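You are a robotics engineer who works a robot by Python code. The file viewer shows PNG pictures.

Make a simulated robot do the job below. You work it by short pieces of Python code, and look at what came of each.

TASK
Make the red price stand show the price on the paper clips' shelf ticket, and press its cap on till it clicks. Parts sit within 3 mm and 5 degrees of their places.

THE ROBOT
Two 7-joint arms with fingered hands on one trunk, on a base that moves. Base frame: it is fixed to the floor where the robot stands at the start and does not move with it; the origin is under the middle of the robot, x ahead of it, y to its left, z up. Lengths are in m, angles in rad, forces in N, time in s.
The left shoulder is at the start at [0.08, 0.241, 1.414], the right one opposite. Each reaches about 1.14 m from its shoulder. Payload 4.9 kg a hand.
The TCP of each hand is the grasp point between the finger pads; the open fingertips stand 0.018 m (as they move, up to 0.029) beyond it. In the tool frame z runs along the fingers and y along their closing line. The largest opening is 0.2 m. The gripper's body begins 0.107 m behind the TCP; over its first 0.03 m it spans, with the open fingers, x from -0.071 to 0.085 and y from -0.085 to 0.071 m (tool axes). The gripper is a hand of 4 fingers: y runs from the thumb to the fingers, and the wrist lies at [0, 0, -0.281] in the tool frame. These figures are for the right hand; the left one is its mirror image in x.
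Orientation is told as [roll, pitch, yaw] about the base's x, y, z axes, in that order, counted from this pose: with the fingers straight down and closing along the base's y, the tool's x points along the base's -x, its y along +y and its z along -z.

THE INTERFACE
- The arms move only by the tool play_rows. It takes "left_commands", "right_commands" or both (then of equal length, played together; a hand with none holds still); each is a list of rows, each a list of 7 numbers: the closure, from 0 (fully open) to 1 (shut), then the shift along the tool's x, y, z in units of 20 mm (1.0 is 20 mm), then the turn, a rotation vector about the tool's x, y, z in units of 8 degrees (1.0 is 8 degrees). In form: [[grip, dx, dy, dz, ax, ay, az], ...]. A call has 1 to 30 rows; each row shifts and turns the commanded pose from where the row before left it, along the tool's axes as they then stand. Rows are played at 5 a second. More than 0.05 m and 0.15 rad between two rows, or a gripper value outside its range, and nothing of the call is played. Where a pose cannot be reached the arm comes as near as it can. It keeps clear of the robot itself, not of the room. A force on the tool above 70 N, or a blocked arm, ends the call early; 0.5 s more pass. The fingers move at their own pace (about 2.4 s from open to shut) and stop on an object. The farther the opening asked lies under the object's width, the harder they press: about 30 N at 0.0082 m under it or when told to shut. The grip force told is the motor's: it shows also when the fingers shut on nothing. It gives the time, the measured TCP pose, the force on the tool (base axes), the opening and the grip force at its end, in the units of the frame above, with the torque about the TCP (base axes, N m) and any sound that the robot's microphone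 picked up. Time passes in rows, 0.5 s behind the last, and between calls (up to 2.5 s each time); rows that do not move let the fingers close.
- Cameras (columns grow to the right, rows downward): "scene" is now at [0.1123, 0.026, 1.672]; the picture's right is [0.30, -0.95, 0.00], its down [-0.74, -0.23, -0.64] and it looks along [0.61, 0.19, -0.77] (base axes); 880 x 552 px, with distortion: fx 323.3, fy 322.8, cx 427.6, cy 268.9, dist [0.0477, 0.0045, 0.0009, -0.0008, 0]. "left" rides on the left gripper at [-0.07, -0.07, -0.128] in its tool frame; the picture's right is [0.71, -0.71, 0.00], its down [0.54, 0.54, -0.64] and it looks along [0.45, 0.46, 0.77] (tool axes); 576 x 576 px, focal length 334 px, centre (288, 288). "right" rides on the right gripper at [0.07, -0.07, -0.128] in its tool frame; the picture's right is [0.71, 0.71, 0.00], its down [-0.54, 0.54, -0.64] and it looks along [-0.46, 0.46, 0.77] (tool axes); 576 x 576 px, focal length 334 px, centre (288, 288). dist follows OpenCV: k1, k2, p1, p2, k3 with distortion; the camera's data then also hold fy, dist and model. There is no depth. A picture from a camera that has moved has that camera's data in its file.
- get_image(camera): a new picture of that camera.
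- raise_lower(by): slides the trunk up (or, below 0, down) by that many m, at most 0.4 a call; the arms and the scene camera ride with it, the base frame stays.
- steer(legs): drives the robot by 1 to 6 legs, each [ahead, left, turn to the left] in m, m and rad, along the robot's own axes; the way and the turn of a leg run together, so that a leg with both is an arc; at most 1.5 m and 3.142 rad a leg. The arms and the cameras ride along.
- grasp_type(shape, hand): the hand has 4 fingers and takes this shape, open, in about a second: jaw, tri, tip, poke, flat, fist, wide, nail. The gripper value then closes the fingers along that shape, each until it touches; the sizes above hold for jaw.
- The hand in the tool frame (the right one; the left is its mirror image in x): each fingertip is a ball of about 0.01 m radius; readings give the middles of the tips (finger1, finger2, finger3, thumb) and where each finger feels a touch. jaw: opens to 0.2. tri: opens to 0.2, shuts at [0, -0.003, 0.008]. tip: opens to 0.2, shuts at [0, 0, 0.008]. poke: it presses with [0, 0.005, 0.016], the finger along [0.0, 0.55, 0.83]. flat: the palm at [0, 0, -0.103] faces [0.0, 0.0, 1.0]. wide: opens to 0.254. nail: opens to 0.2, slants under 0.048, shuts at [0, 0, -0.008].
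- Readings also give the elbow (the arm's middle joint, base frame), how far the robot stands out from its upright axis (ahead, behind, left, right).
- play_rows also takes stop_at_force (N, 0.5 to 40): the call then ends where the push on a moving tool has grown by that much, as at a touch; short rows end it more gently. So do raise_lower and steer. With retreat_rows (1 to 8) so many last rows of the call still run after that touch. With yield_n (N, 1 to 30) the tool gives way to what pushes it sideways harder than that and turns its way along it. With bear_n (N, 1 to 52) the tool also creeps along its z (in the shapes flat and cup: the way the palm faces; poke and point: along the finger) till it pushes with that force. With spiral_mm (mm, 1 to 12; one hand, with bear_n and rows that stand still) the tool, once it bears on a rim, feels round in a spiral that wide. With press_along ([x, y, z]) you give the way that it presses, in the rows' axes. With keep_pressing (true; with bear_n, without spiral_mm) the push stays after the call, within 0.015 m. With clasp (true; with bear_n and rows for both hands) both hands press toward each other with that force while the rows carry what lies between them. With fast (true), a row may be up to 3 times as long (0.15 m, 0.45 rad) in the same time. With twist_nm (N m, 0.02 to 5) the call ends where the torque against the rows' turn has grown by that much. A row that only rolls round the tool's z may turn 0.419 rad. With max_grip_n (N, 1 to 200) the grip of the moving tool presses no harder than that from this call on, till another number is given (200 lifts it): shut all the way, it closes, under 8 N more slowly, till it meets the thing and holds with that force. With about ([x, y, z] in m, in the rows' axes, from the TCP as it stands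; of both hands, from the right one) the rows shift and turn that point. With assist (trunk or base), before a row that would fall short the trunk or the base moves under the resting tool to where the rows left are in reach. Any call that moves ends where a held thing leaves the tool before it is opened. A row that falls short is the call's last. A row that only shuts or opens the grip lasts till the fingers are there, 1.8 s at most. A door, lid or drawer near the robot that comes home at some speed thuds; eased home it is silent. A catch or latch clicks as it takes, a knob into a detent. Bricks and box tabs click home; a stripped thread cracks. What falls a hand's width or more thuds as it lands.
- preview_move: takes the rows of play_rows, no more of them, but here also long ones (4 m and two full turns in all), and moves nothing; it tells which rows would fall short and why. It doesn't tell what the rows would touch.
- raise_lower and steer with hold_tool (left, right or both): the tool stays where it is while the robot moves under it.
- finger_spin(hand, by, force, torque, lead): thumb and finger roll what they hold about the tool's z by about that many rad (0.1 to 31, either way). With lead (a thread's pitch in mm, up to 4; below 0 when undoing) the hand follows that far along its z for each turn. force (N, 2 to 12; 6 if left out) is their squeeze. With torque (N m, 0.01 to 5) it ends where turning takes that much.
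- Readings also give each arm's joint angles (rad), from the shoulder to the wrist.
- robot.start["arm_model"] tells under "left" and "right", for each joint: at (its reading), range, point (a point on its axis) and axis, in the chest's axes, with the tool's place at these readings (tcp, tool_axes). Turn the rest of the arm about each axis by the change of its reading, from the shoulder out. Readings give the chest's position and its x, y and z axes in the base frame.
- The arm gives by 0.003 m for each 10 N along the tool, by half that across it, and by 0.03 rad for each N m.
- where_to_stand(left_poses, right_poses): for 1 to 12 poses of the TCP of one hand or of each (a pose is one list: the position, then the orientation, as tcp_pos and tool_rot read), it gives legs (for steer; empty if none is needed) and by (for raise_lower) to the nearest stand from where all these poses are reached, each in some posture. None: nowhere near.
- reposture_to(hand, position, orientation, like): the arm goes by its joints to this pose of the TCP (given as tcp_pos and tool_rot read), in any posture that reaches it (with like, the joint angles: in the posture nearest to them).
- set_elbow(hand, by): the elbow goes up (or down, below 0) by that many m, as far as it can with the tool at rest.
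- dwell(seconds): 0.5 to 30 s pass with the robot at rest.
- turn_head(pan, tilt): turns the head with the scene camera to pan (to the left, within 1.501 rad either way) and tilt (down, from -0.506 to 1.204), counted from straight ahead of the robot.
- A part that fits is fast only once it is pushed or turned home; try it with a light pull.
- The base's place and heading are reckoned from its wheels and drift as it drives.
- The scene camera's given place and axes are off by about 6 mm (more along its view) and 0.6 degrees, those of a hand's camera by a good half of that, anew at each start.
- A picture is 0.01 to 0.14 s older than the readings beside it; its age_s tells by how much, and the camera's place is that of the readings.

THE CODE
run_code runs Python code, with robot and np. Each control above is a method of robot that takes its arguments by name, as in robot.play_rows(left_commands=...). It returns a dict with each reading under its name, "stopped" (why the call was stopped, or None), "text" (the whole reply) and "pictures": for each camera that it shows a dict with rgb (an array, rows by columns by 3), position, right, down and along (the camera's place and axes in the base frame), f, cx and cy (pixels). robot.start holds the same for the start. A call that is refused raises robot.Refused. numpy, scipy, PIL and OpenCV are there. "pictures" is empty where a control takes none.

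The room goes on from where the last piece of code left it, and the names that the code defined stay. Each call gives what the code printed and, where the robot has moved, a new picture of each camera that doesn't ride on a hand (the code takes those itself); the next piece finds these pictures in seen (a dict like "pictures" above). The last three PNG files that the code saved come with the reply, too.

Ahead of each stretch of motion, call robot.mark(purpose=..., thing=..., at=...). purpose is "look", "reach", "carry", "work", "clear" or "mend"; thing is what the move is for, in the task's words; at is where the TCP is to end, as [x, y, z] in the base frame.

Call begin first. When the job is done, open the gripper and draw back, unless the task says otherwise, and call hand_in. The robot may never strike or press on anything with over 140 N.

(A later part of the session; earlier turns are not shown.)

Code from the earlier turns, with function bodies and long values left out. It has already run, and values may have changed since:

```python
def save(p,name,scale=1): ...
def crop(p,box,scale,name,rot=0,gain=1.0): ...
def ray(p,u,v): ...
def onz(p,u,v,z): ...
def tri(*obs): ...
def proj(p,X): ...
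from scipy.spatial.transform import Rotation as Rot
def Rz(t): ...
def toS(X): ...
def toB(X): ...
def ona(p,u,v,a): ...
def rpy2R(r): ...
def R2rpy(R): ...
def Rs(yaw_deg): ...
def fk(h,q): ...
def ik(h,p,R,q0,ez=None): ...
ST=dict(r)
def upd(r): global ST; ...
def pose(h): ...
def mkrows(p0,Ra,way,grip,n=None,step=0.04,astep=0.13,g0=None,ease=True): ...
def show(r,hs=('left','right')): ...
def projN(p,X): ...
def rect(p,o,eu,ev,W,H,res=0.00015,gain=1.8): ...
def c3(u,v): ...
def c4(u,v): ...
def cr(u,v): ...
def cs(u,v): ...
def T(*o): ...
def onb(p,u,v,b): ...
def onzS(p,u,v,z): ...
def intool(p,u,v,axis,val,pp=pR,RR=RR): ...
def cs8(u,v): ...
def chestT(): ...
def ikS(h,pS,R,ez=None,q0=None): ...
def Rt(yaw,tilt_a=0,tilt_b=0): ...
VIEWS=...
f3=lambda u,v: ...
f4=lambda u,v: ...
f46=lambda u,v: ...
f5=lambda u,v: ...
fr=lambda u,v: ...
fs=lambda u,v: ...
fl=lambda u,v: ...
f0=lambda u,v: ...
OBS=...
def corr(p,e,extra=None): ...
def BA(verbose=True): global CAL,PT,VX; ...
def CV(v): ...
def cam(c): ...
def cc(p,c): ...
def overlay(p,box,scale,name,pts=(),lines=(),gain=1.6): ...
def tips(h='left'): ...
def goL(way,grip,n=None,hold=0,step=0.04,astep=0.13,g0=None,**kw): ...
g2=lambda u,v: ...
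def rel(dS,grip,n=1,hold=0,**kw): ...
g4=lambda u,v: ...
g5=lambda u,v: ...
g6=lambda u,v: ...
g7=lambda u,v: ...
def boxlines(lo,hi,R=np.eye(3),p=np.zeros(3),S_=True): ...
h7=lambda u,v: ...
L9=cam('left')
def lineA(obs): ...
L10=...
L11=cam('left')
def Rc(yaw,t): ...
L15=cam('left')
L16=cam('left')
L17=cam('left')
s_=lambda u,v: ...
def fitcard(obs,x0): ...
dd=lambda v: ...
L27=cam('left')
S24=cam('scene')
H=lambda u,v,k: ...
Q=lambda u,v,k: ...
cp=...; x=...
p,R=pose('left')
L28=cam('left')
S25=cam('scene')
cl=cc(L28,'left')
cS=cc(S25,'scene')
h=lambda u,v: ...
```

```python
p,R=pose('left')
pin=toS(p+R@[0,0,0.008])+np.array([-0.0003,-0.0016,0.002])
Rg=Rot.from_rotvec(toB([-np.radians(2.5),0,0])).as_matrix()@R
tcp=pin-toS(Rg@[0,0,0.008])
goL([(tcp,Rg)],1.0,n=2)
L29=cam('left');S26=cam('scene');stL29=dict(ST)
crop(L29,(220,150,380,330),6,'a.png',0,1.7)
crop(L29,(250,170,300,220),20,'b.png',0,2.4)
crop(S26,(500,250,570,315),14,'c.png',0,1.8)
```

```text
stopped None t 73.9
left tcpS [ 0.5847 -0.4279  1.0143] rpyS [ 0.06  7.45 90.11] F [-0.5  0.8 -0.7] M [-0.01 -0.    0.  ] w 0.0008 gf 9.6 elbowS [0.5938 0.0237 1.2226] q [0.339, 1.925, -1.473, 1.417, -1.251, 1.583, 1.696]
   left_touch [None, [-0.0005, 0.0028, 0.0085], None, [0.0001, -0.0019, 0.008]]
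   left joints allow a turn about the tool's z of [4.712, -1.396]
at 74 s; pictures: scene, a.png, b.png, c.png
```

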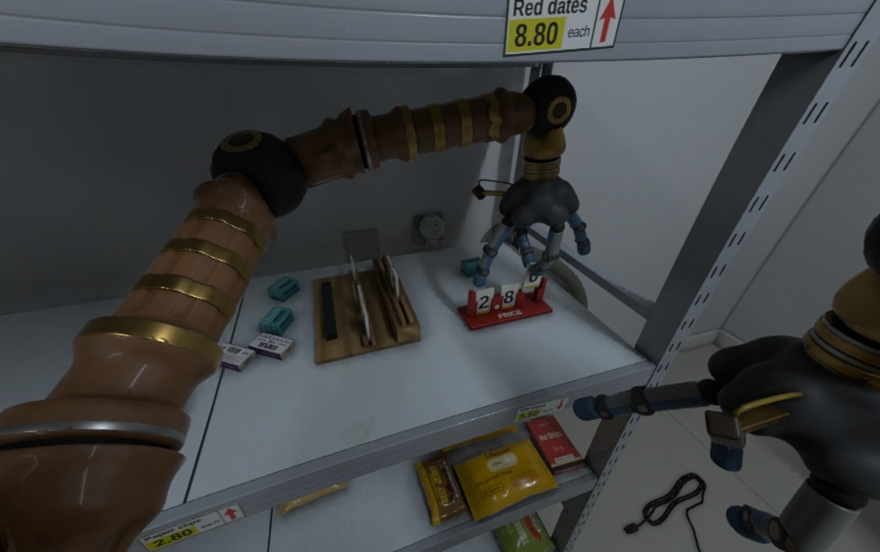

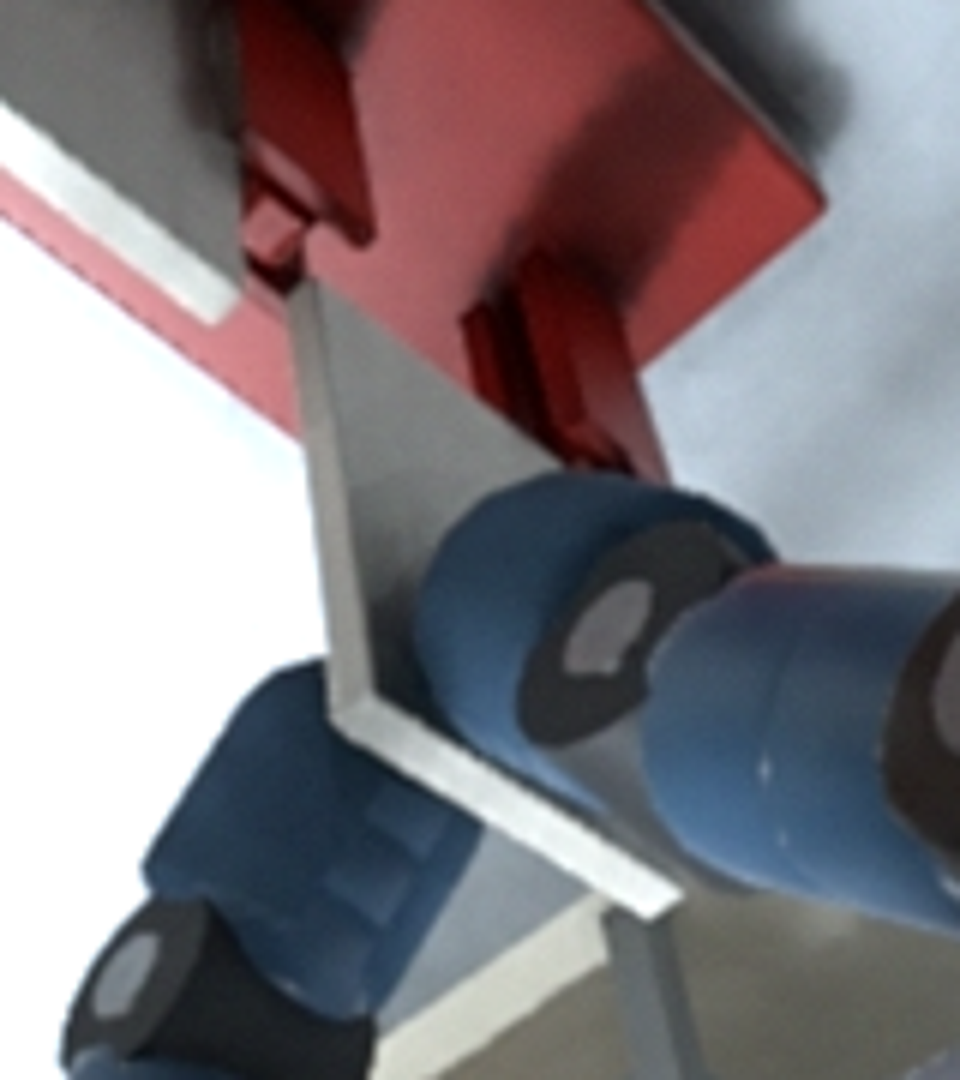

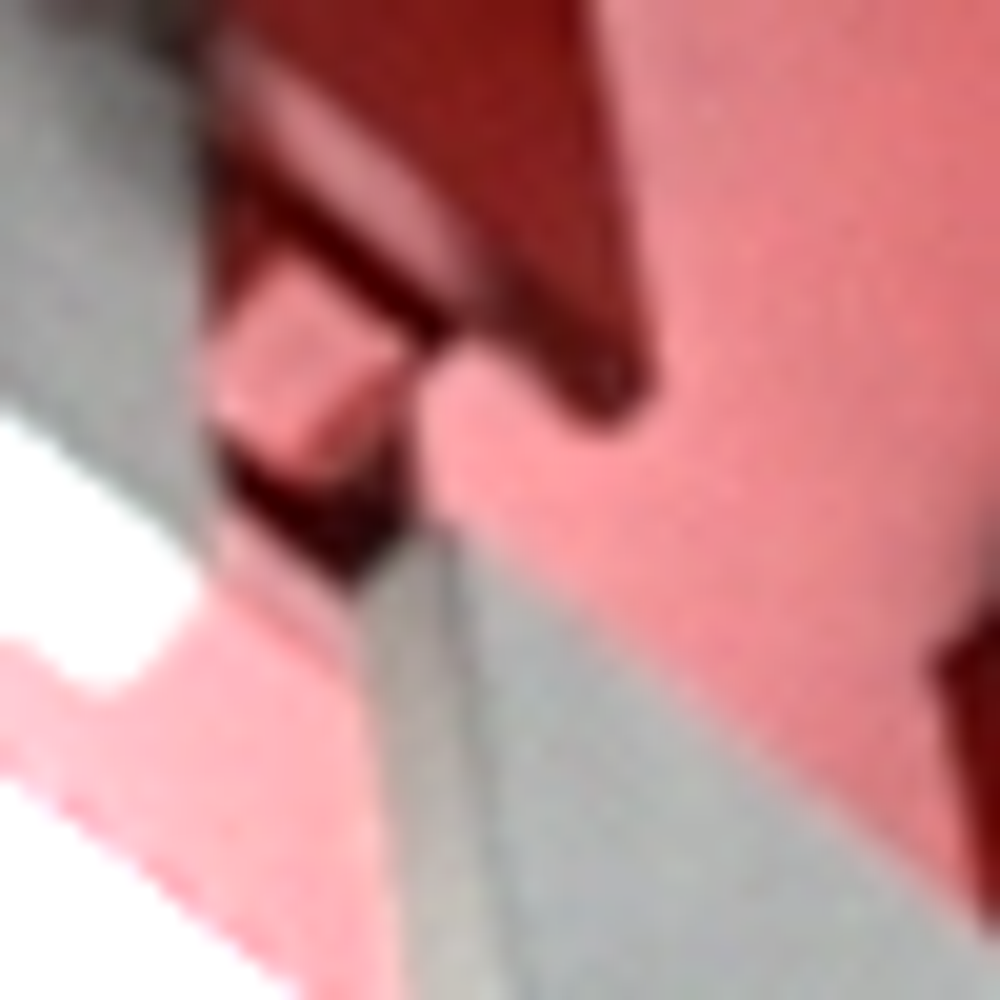

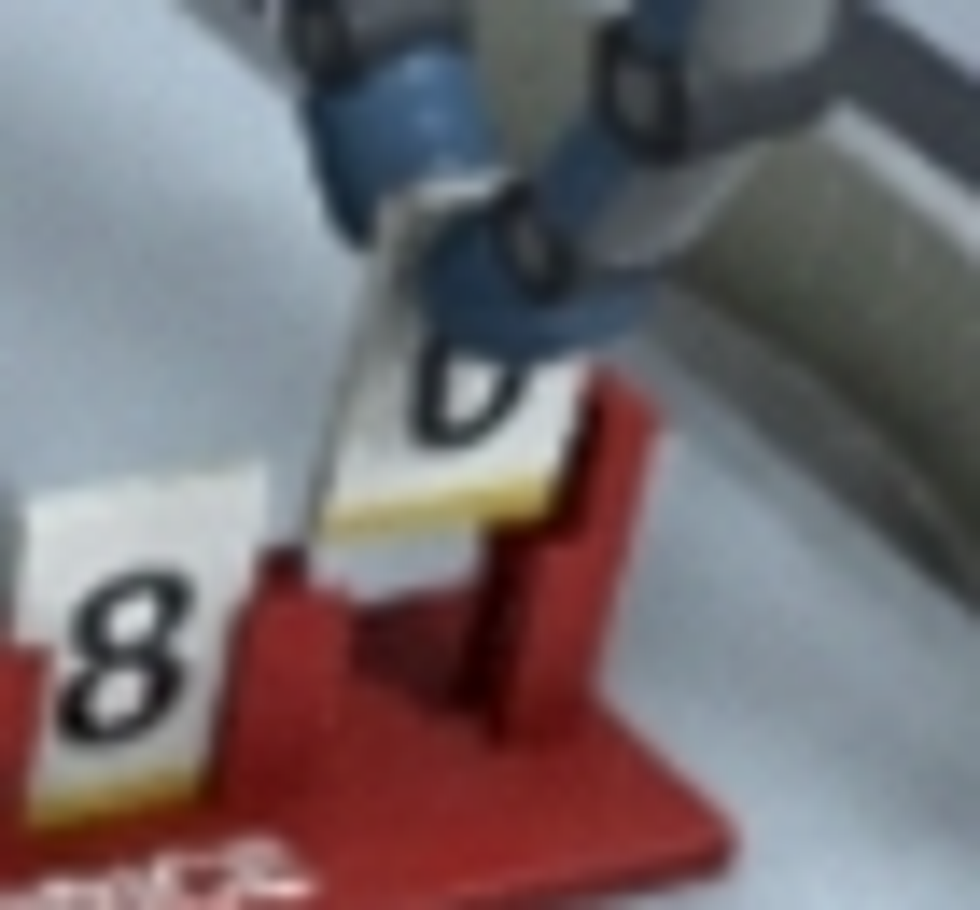

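```python
cl=cc(L29,'left');cS=cc(S26,'scene')
H=lambda u,v,k:(cl,220+u/6,150+v/6,k,0.5)
Q=lambda u,v,k:(cS,500+u/14,250+v/14,k,0.5)
x,cp=fitcard([H(372,691,(1,1,1)),H(331,722,(-1,1,1)),H(685,893,(1,-1,1)),H(652,921,(-1,-1,1)),H(313,275,(1,1,-1)),H(285,300,(-1,1,-1)),Q(392,205,(-1,1,1)),Q(322,547,(-1,1,-1)),Q(543,515,(-1,-1,-1))],np.array([0.587,-0.435,0.98,0.0,0,0]))
print(x[:3],np.degrees(x[3:]))
for k in [(0,1,1),(0,-1,1),(0,1,-1),(0,-1,-1)]: print(k,cp(k))
h=lambda u,v:(cl,250+u/20,170+v/20)
for nm,u,v,z in [('P2 back lip R',660,390,0.9502),('P2 back lip L',220,30,0.9502),('web R back',420,365,0.948),('web R front',320,485,0.948)]: print(nm,onzS(*h(u,v),z))
print('BL back',[onzS(*h(445,515),z) for z in (0.952,0.954,0.956)],'front',onzS(*h(352,600),0.954),'edge',onzS(cl,220+565/6,150+465/6,0.9535),'R lip',onzS(cl,220+585/6,150+428/6,0.9502))
```

```text
res [-1.   0.1  0.9 -0.7  0.5  1.5  0.2 -0.3 -0.3 -0.5 -0.1  0.1  0.9  0.7
 -1.1  0.9  0.4 -0.2]
[ 0.5864 -0.4352  0.9843] [ 1.9158 -1.1119  0.1513]
(0, 1, 1) [ 0.5857 -0.4162  1.0149]
(0, -1, 1) [ 0.5859 -0.4562  1.0136]
(0, 1, -1) [ 0.5869 -0.4142  0.955 ]
(0, -1, -1) [ 0.587  -0.4542  0.9536]
P2 back lip R [ 0.5945 -0.4185  0.9502]
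P2 back lip L [ 0.5941 -0.4012  0.9502]
web R back [ 0.5895 -0.4135  0.948 ]
web R front [ 0.5845 -0.4139  0.948 ]
BL back [array([ 0.5878, -0.4157,  0.952 ]), array([ 0.5885, -0.4149,  0.954 ]), array([ 0.5893, -0.414 ,  0.956 ])] front [ 0.5846 -0.4147  0.954 ] edge [ 0.5898 -0.4513  0.9535] R lip [ 0.5933 -0.4514  0.9502]
at 74 s; pictures: none, as the robot has not moved
```

```python
p,R=pose('left')
robot.mark(purpose='mend',thing='digit card 0',at=(p+toB([0.001,-0.0012,-0.012])).tolist())
dd=lambda v:(R.T@toB(v)/0.02).tolist()+[0,0,0]
rows=[[1.0]+dd([0.001,-0.0012,-0.002])]+[[1.0]+dd([0,-0.0001,-0.0025])]*4
r=upd(robot.play_rows(left_commands=rows,stop_at_force=3.5));show(r,('left',))
print([toS(t) for t in tips()])
L30=cam('left');S27=cam('scene');stL30=dict(ST)
crop(L30,(220,150,380,330),6,'a.png',0,1.7)
crop(S27,(450,235,580,335),10,'b.png',0,1.8)
```

```text
stopped None t 75.2
left tcpS [ 0.5858 -0.4305  1.0023] rpyS [ 0.06  7.33 90.11] F [ 0.4  0.8 -0.1] M [0.02 0.01 0.  ] w 0.0008 gf 10.3 elbowS [0.597  0.0216 1.217 ] q [0.337, 1.913, -1.485, 1.424, -1.26, 1.569, 1.698]
   left_touch [[-0.1169, 0.0004, 0.0152], [0.0, 0.0032, 0.0078], None, [-0.0005, -0.0022, 0.0081]]
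   left joints allow a turn about the tool's z of [4.712, -1.396]
[array([ 0.5857, -0.316 ,  0.9821]), array([ 0.5762, -0.4315,  0.9944]), array([ 0.5858, -0.5454,  1.0107]), array([ 0.5942, -0.431 ,  0.9939])]
at 75 s; pictures: scene, a.png, b.png
```

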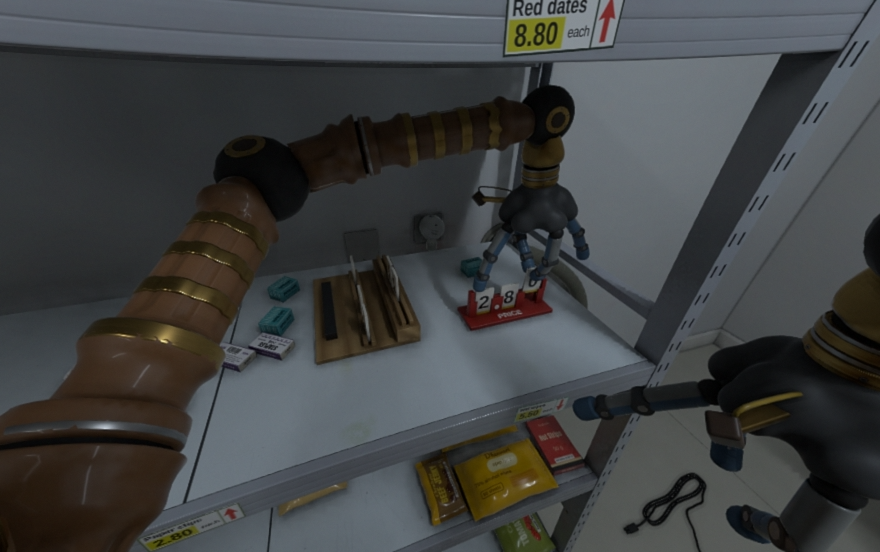

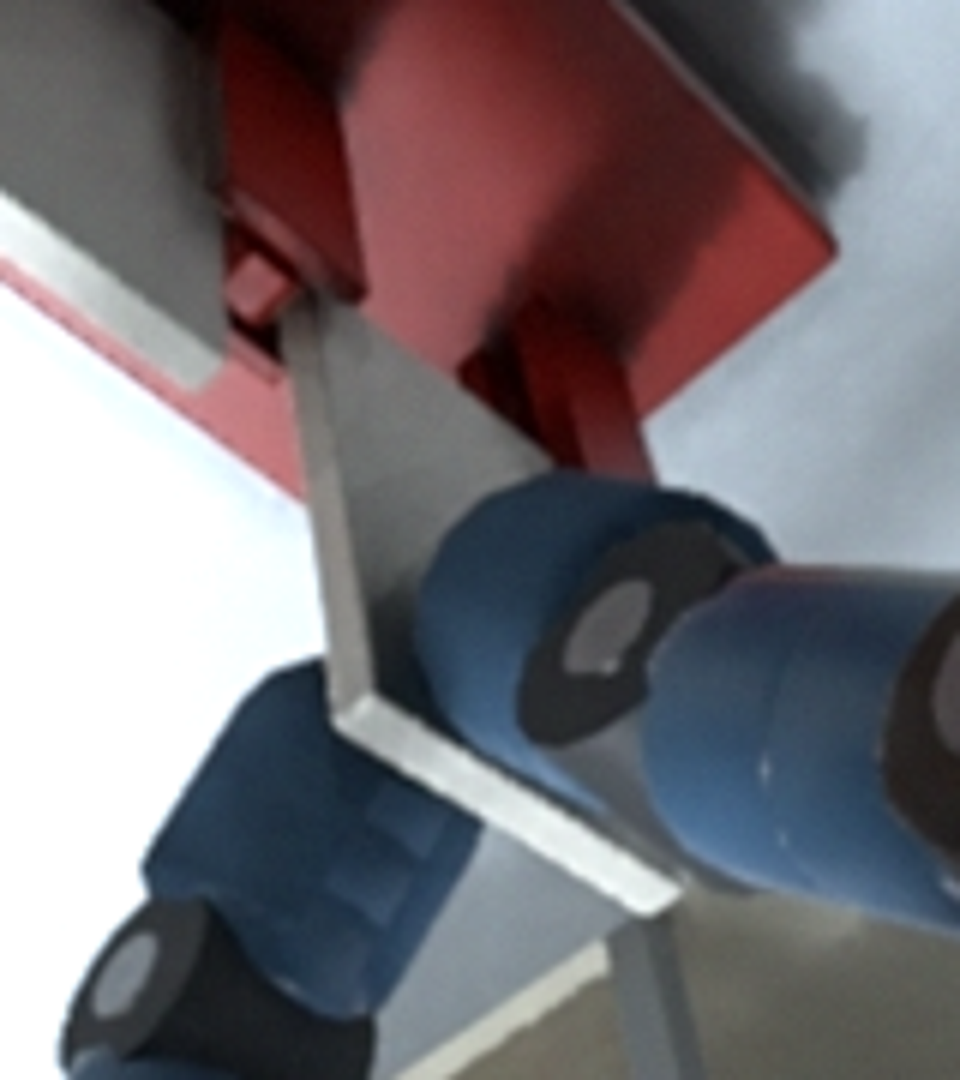

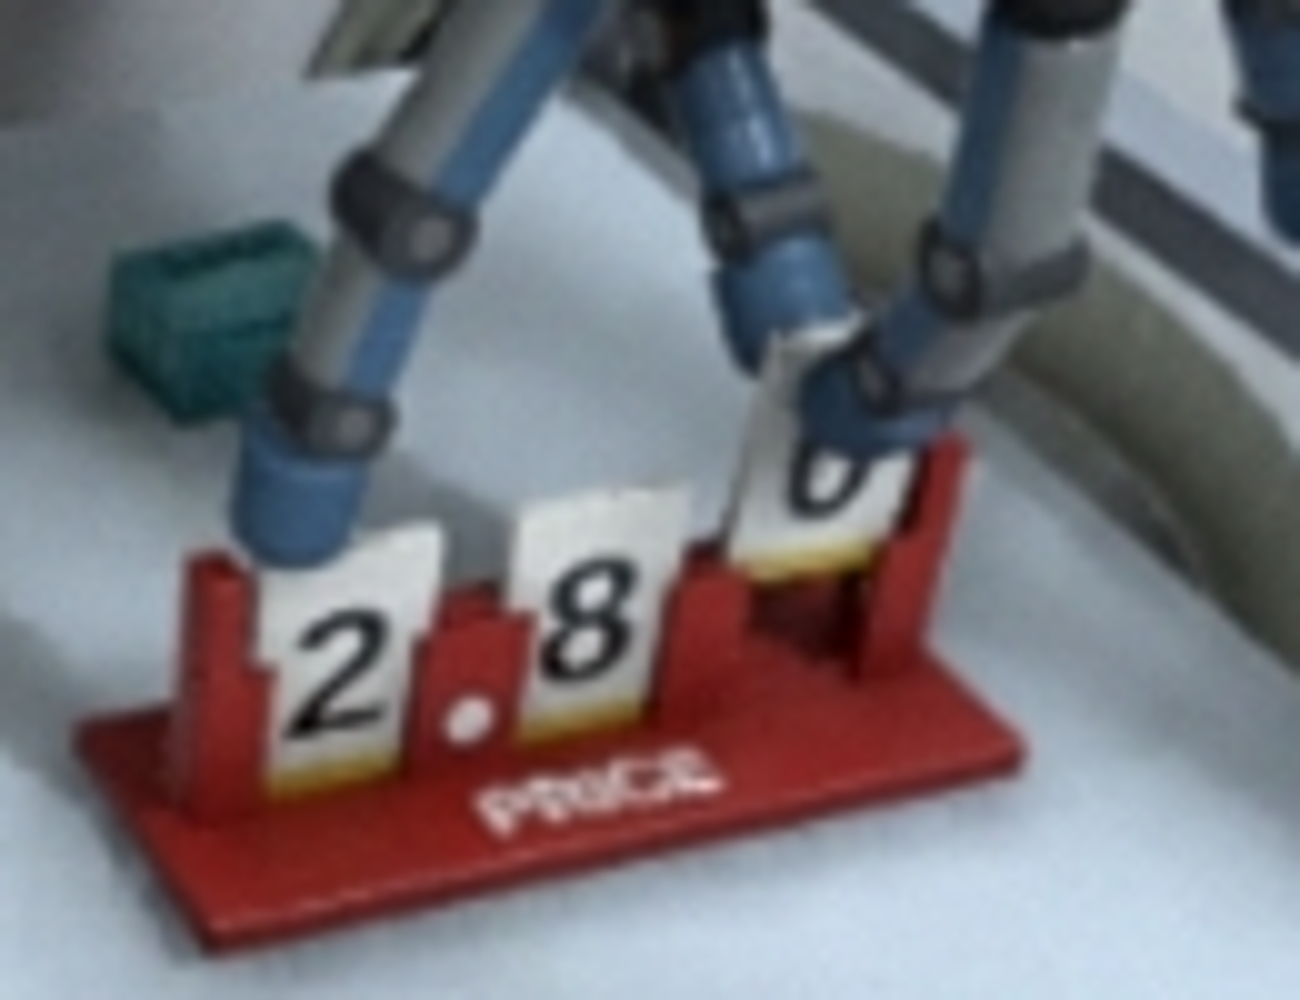

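```python
p,R=pose('left')
pin=toS(p+R@[0,0,0.008])+np.array([0.0006,0.0005,-0.009])
Rg=Rot.from_rotvec(toB([np.radians(5.3),0,0])).as_matrix()@R
tcp=pin-toS(Rg@[0,0,0.008])
robot.mark(purpose='mend',thing='digit card 0',at=toB(tcp).tolist())
goL([(tcp,Rg)],1.0,n=4,stop_at_force=4)
print([toS(t) for t in tips()])
L31=cam('left');S28=cam('scene');stL31=dict(ST)
crop(L31,(220,150,380,330),6,'a.png',0,1.7)
crop(S28,(450,235,610,335),9,'b.png',0,1.8)
```

```text
stopped None t 76.9
left tcpS [ 0.5881 -0.4287  0.9932] rpyS [ 0.    2.29 90.11] F [-0.4 -0.6 -0.5] M [-0.04  0.01  0.  ] w 0.0008 gf 9.9 elbowS [ 0.5867 -0.0031  1.2156] q [0.279, 1.916, -1.529, 1.354, -1.248, 1.641, 1.677]
   left_touch [None, [0.0005, 0.0032, 0.0077], None, [-0.0001, -0.0024, 0.008]]
   left joints allow a turn about the tool's z of [4.712, -1.396]
[array([ 0.5879, -0.3129,  0.9832]), array([ 0.5785, -0.429 ,  0.9852]), array([ 0.588 , -0.5439,  0.9915]), array([ 0.5965, -0.4285,  0.9848])]
at 77 s; pictures: scene, a.png, b.png
```

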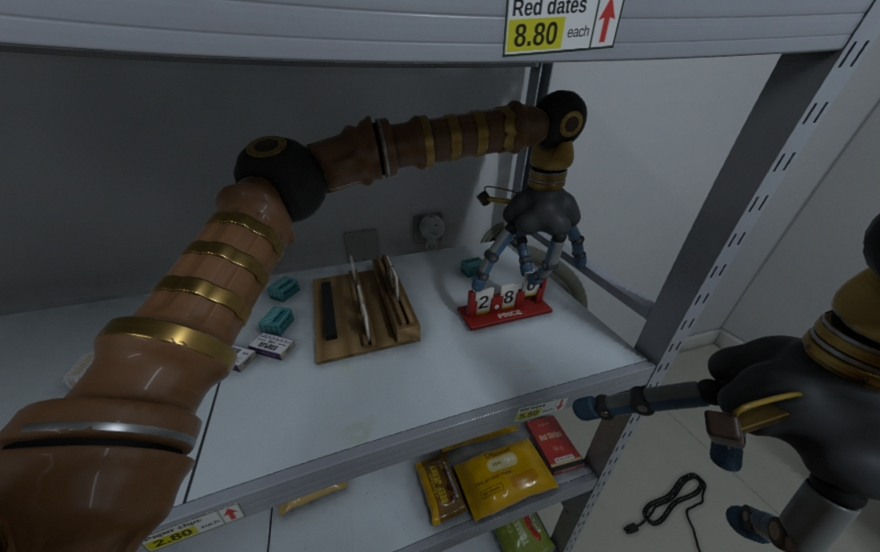

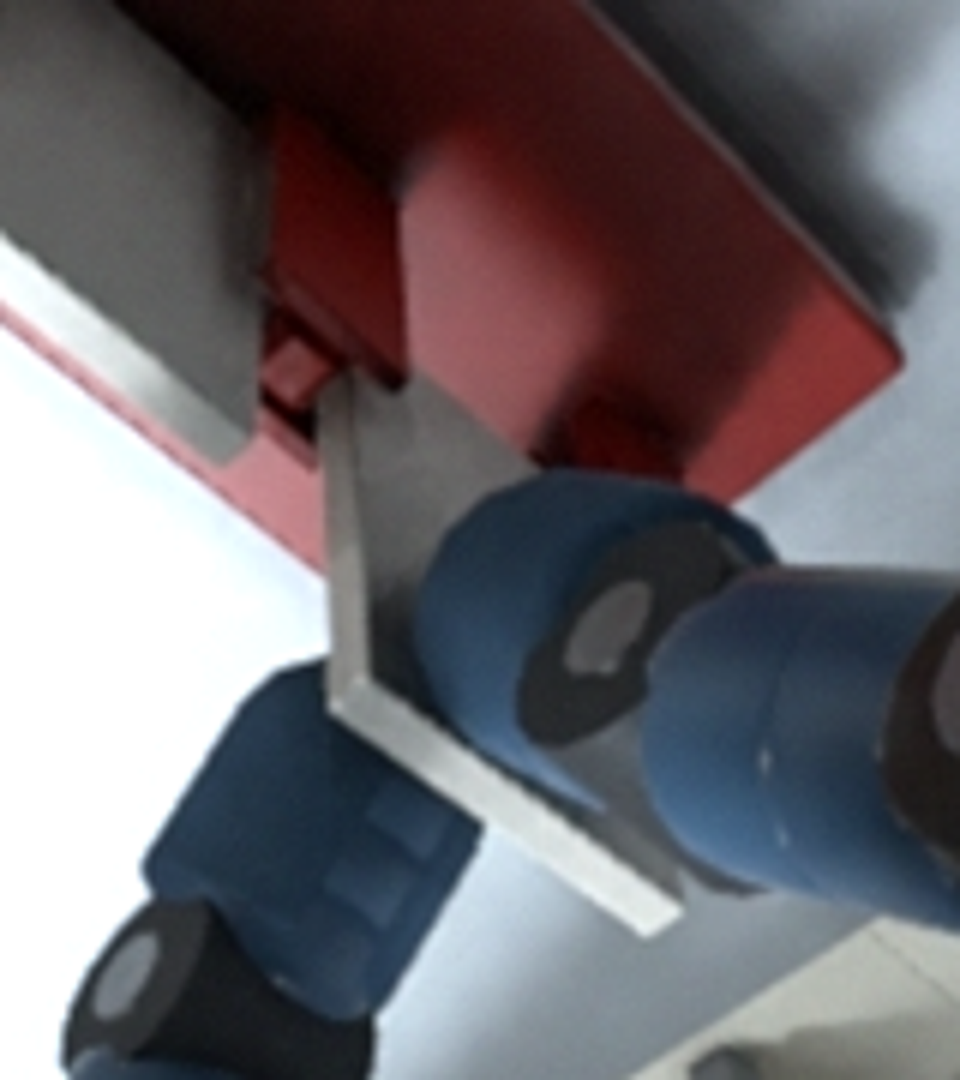

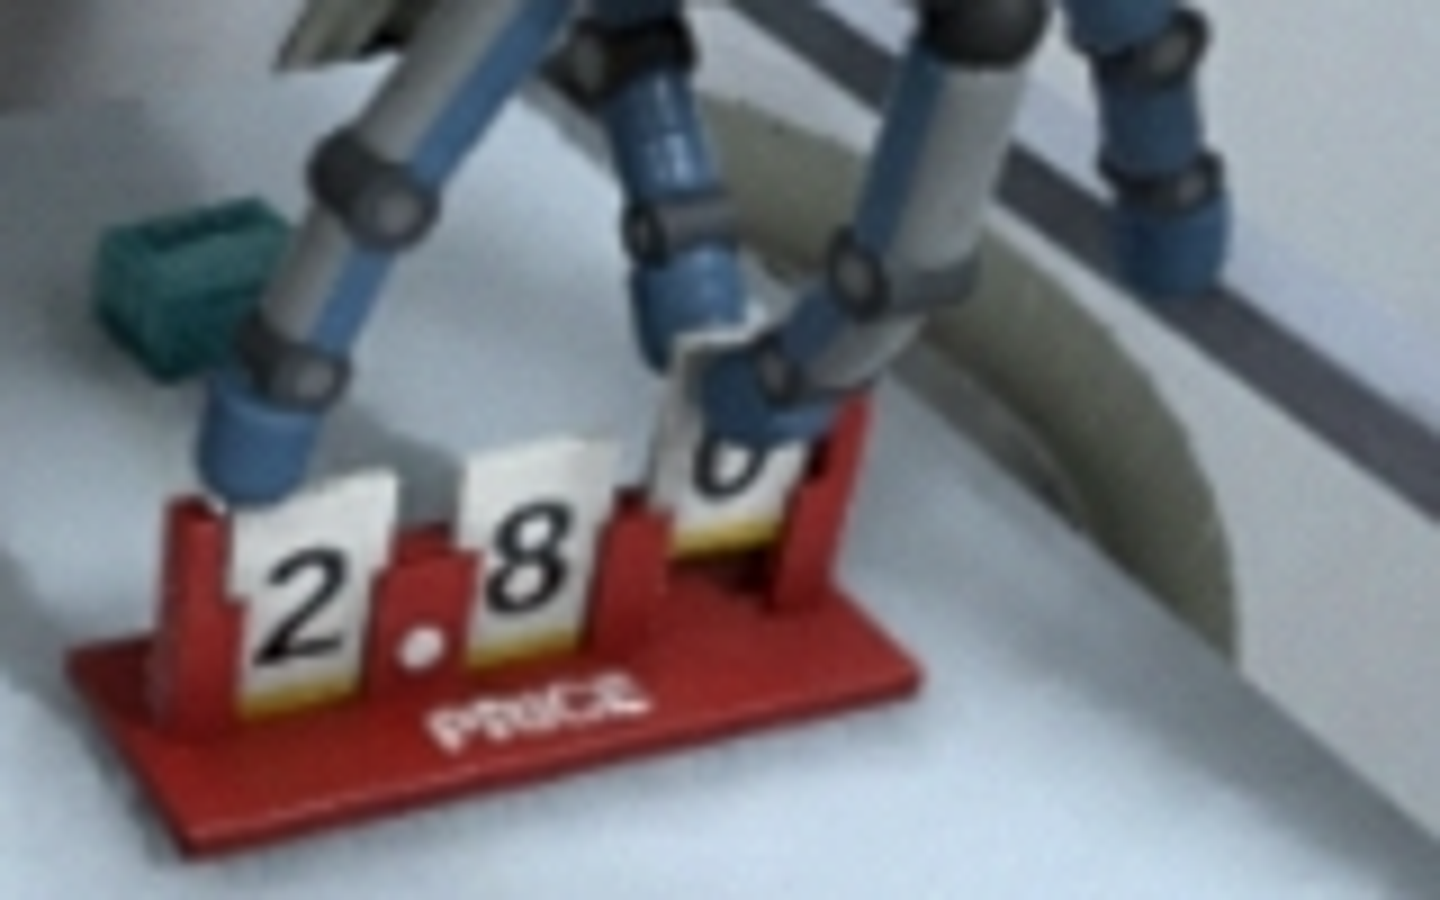

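```python
robot.mark(purpose='clear',thing='digit card 0',at=ST['left_tcp_pos'])
r=upd(robot.play_rows(left_commands=[[0.87,0,0,0,0,0,0]]));show(r,('left',));print([toS(t) for t in tips()])
L32=cam('left');S29=cam('scene');stL32=dict(ST)
crop(L32,(60,0,420,330),3.5,'a.png',0,2.0)
crop(S29,(450,235,610,335),9,'b.png',0,1.8)
```

```text
stopped None t 78.6
left tcpS [ 0.5881 -0.4285  0.9934] rpyS [-0.23  2.18 90.11] F [0.8 1.1 1.2] M [ 0.01 -0.02  0.01] w 0.0255 gf 0.2 elbowS [ 0.5896 -0.0035  1.2194] q [0.279, 1.916, -1.529, 1.354, -1.248, 1.642, 1.676]
   left_mean force [0.21, -0.15, 0.13]
   right_mean force [0.2, -0.03, 0.16]
   left joints allow a turn about the tool's z of [4.712, -1.396]
[array([ 0.5878, -0.2831,  1.0008]), array([ 0.5662, -0.4289,  0.9851]), array([ 0.5876, -0.571 ,  1.009 ]), array([ 0.6104, -0.4295,  0.9854])]
at 79 s; pictures: scene, a.png, b.png
```

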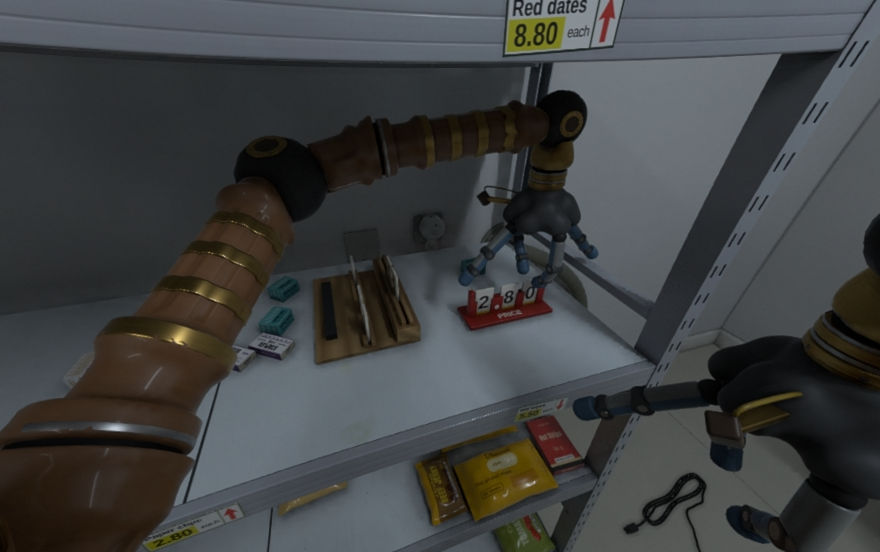

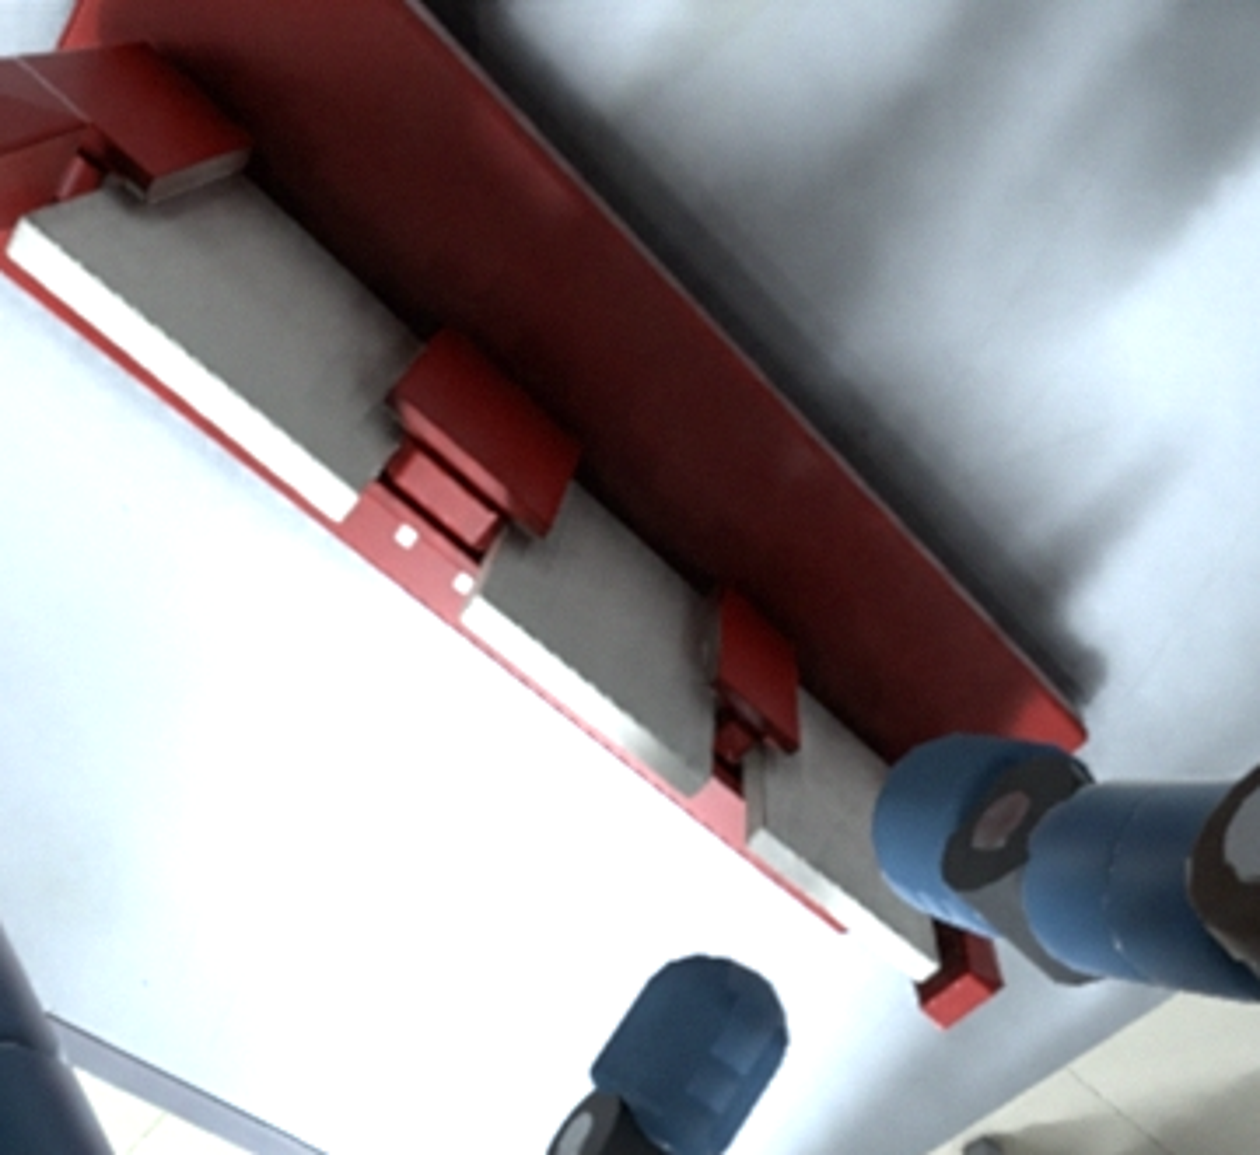

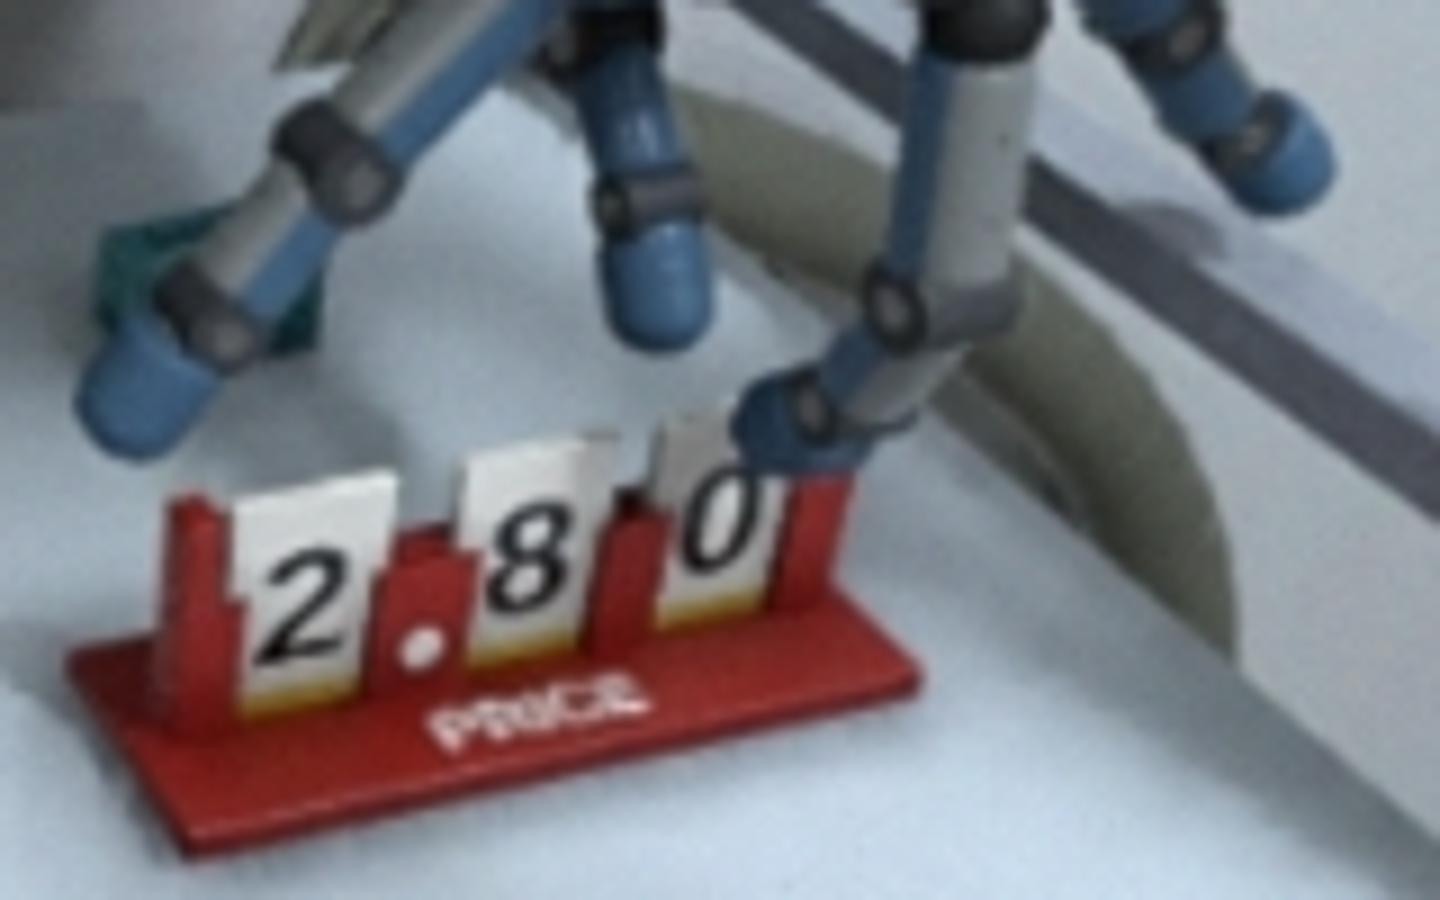

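```python
VIEWS['L16']=(L16,'left');VIEWS['L17']=(L17,'left');VIEWS['L11']=(L11,'left');VIEWS['L10']=(L10,'left')
k16=lambda u,v:('L16',100+u/3.5,60+v/3.5);k17=lambda u,v:('L17',100+u/3.5,60+v/3.5)
k11=lambda u,v:('L11',130+u/4,100+v/4);k10=lambda u,v:('L10',60+u/3,v/3)
crop(L16,(140,195,200,255),14,'a.png',0,4)
crop(L16,(305,310,365,370),14,'b.png',0,3)
crop(L17,(150,170,360,340),6,'c.png',0,3.5)
```

```text
at 79 s; pictures: a.png, b.png, c.png
```

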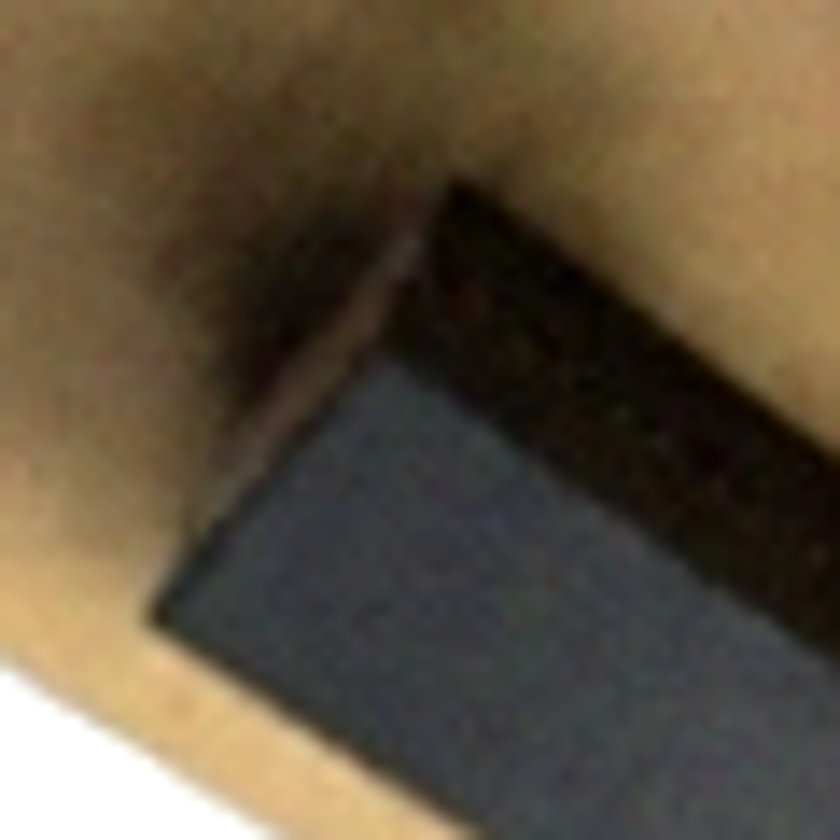

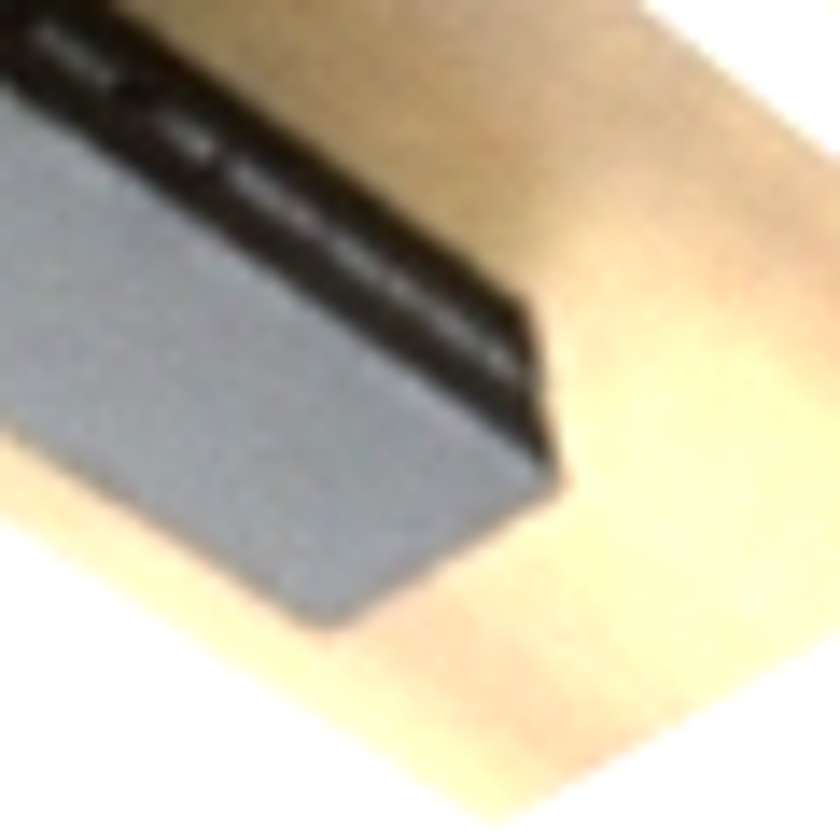

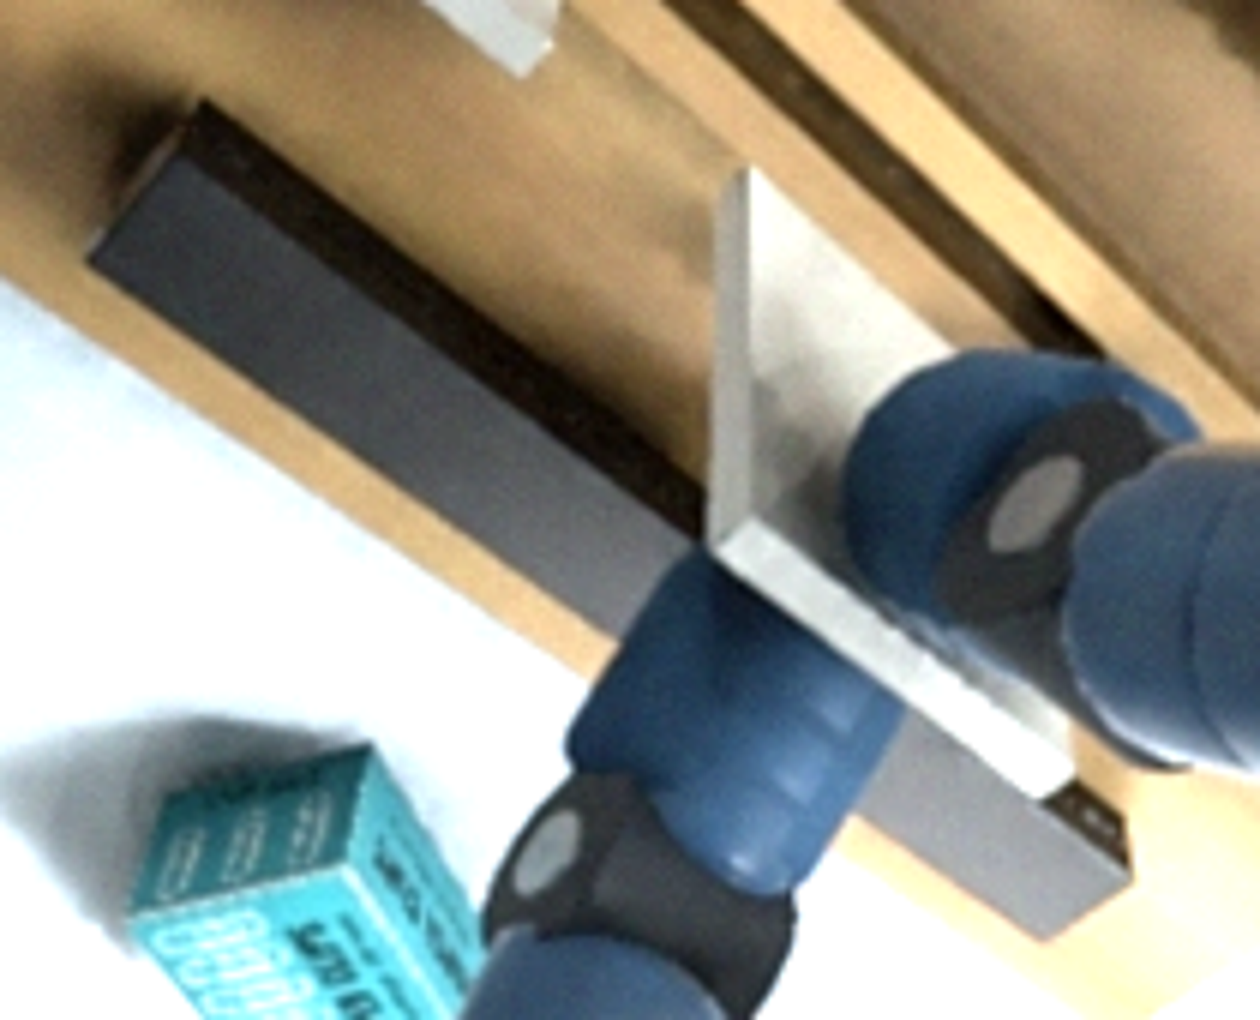

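```python
ka=lambda u,v:('L16',140+u/14,195+v/14);kb=lambda u,v:('L16',305+u/14,310+v/14);kc=lambda u,v:('L17',150+u/6,170+v/6)
OBS['capFR']+=[ka(385,348),kc(178,156),k11(213,765)];OBS['capFL']+=[ka(143,620),kc(85,261),k11(165,808),k10(318,922)]
OBS['capFRb']=[ka(455,172),kc(205,98)]
OBS['capNR']+=[kb(568,487),kc(1135,880),k11(746,1027),k10(765,1092)];OBS['capNL']+=[kb(322,638),kc(1043,943),k11(697,1056),k10(728,1111)];OBS['capNRb']+=[kb(528,295),kc(1125,818)]
OBS['rackFL']+=[kb(495,828),k17(826,993),k11(742,1083),k10(762,1129)]
OBS['cxf']=OBS['cxf'][:0]+[k16(200,314),k17(268,230),k11(230,703),k10(365,848)]
OBS['c3f']+=[k16(880,857),k11(743,973),k10(765,1053)];OBS['c9f']+=[k16(1078,1017),k11(912,1067),k10(893,1120)]
OBS['c3n']=[k16(1005,958),k11(847,1030),k10(841,1091)]
VIEWS['L32']=(L32,'left');VIEWS['L15']=(L15,'left')
k32=lambda u,v:('L32',60+u/3.5,v/3.5);k15=lambda u,v:('L15',150+u/5,60+v/5)
OBS['P1BR']+=[k32(548,533),k15(627,685)];OBS['P2BR']+=[k32(801,745)];OBS['LlipBt']+=[k32(147,192),k15(193,337)];OBS['P1BL']+=[k32(388,398),k15(455,552)]
BA(False)
for k in ['capFR','capFL','capFRb','capNR','capNL','capNRb','c3f','cxf','rackFL','postL','postR','P1BR','P2BR','LlipBt']:
    print(k,PT[k],[(v,round(float(np.linalg.norm(proj(CV(v),toB(PT[k]))-[u,w])),1)) for v,u,w in OBS[k]])
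crop(L32,(305,245,365,305),14,'a.png',0,2.2)
crop(L15,(335,265,395,325),14,'b.png',0,2.2)
crop(L9,(230,190,290,250),14,'c.png',0,2.2)
```

```text
cost 116.34315293864154 ball 0.040249338836509566
scene [1.4 0.4 7.4] [-0.08 -0.02 -0.41]
left [-3.9 -1.7 -3.5] [-0.01  0.01  0.47]
right [-0.8  0.1  4. ] [0.01 0.12 0.31]
capFR [ 0.7842 -0.0368  0.925 ] [('S3', 0.2), ('S4', 0.3), ('Rr', 0.6), ('L16', 0.5), ('L17', 0.1), ('L11', 0.4)]
capFL [ 0.7846 -0.0171  0.9245] [('S3', 0.5), ('S4', 0.5), ('Rr', 0.2), ('L16', 0.5), ('L17', 0.2), ('L11', 0.3), ('L10', 0.6)]
capFRb [ 0.7839 -0.0338  0.9039] [('L16', 0.3), ('L17', 0.4)]
capNR [ 0.6069 -0.0361  0.9243] [('L1', 0.5), ('S4', 0.3), ('S3', 1.0), ('Rr', 1.1), ('L2', 0.3), ('L4', 0.6), ('L16', 0.5), ('L17', 0.3), ('L11', 0.3), ('L10', 2.0)]
capNL [ 0.6072 -0.0166  0.9249] [('L1', 0.4), ('S4', 0.5), ('Rr', 1.9), ('L2', 0.2), ('L4', 0.4), ('L16', 0.6), ('L17', 0.1), ('L11', 0.3), ('L10', 0.6)]
capNRb [ 0.607  -0.0363  0.9104] [('L1', 0.3), ('S4', 0.4), ('S3', 0.6), ('Rr', 0.5), ('L2', 0.5), ('L4', 0.1), ('L16', 1.2), ('L17', 0.0)]
c3f [ 0.6826 -0.0921  0.9697] [('S3', 0.7), ('Rr', 0.5), ('S4', 0.1), ('L16', 0.2), ('L11', 0.7), ('L10', 0.7)]
cxf [ 0.8107 -0.0912  0.968 ] [('L16', 0.2), ('L17', 0.3), ('L11', 0.1), ('L10', 0.4)]
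rackFL [0.5615 0.0034 0.9087] [('S3', 0.6), ('S4', 0.9), ('Rr', 0.1), ('L1', 0.5), ('L', 0.2), ('L2', 0.9), ('L4', 0.5), ('L16', 0.5), ('L17', 0.5), ('L11', 0.6), ('L10', 0.3)]
postL [ 0.5878 -0.3003  0.9739] [('S5', 0.5), ('Rr', 0.6), ('S', 0.6), ('L6', 0.3), ('L4', 0.2), ('S7', 0.8)]
postR [ 0.5845 -0.4624  0.9734] [('S5', 0.1), ('Rr', 0.0), ('S7', 0.1)]
P1BR [ 0.5941 -0.3696  0.9489] [('L6', 0.7), ('Rr', 0.4), ('S5', 0.1), ('L32', 0.2), ('L15', 0.3)]
P2BR [ 0.595  -0.42    0.9486] [('Rr', 0.2), ('S5', 0.4), ('L32', 0.2)]
LlipBt [ 0.594  -0.3115  0.9499] [('L6', 0.5), ('L4', 0.3), ('Rr', 0.2), ('L32', 0.7), ('L15', 0.4)]
at 79 s; pictures: a.png, b.png, c.png
```

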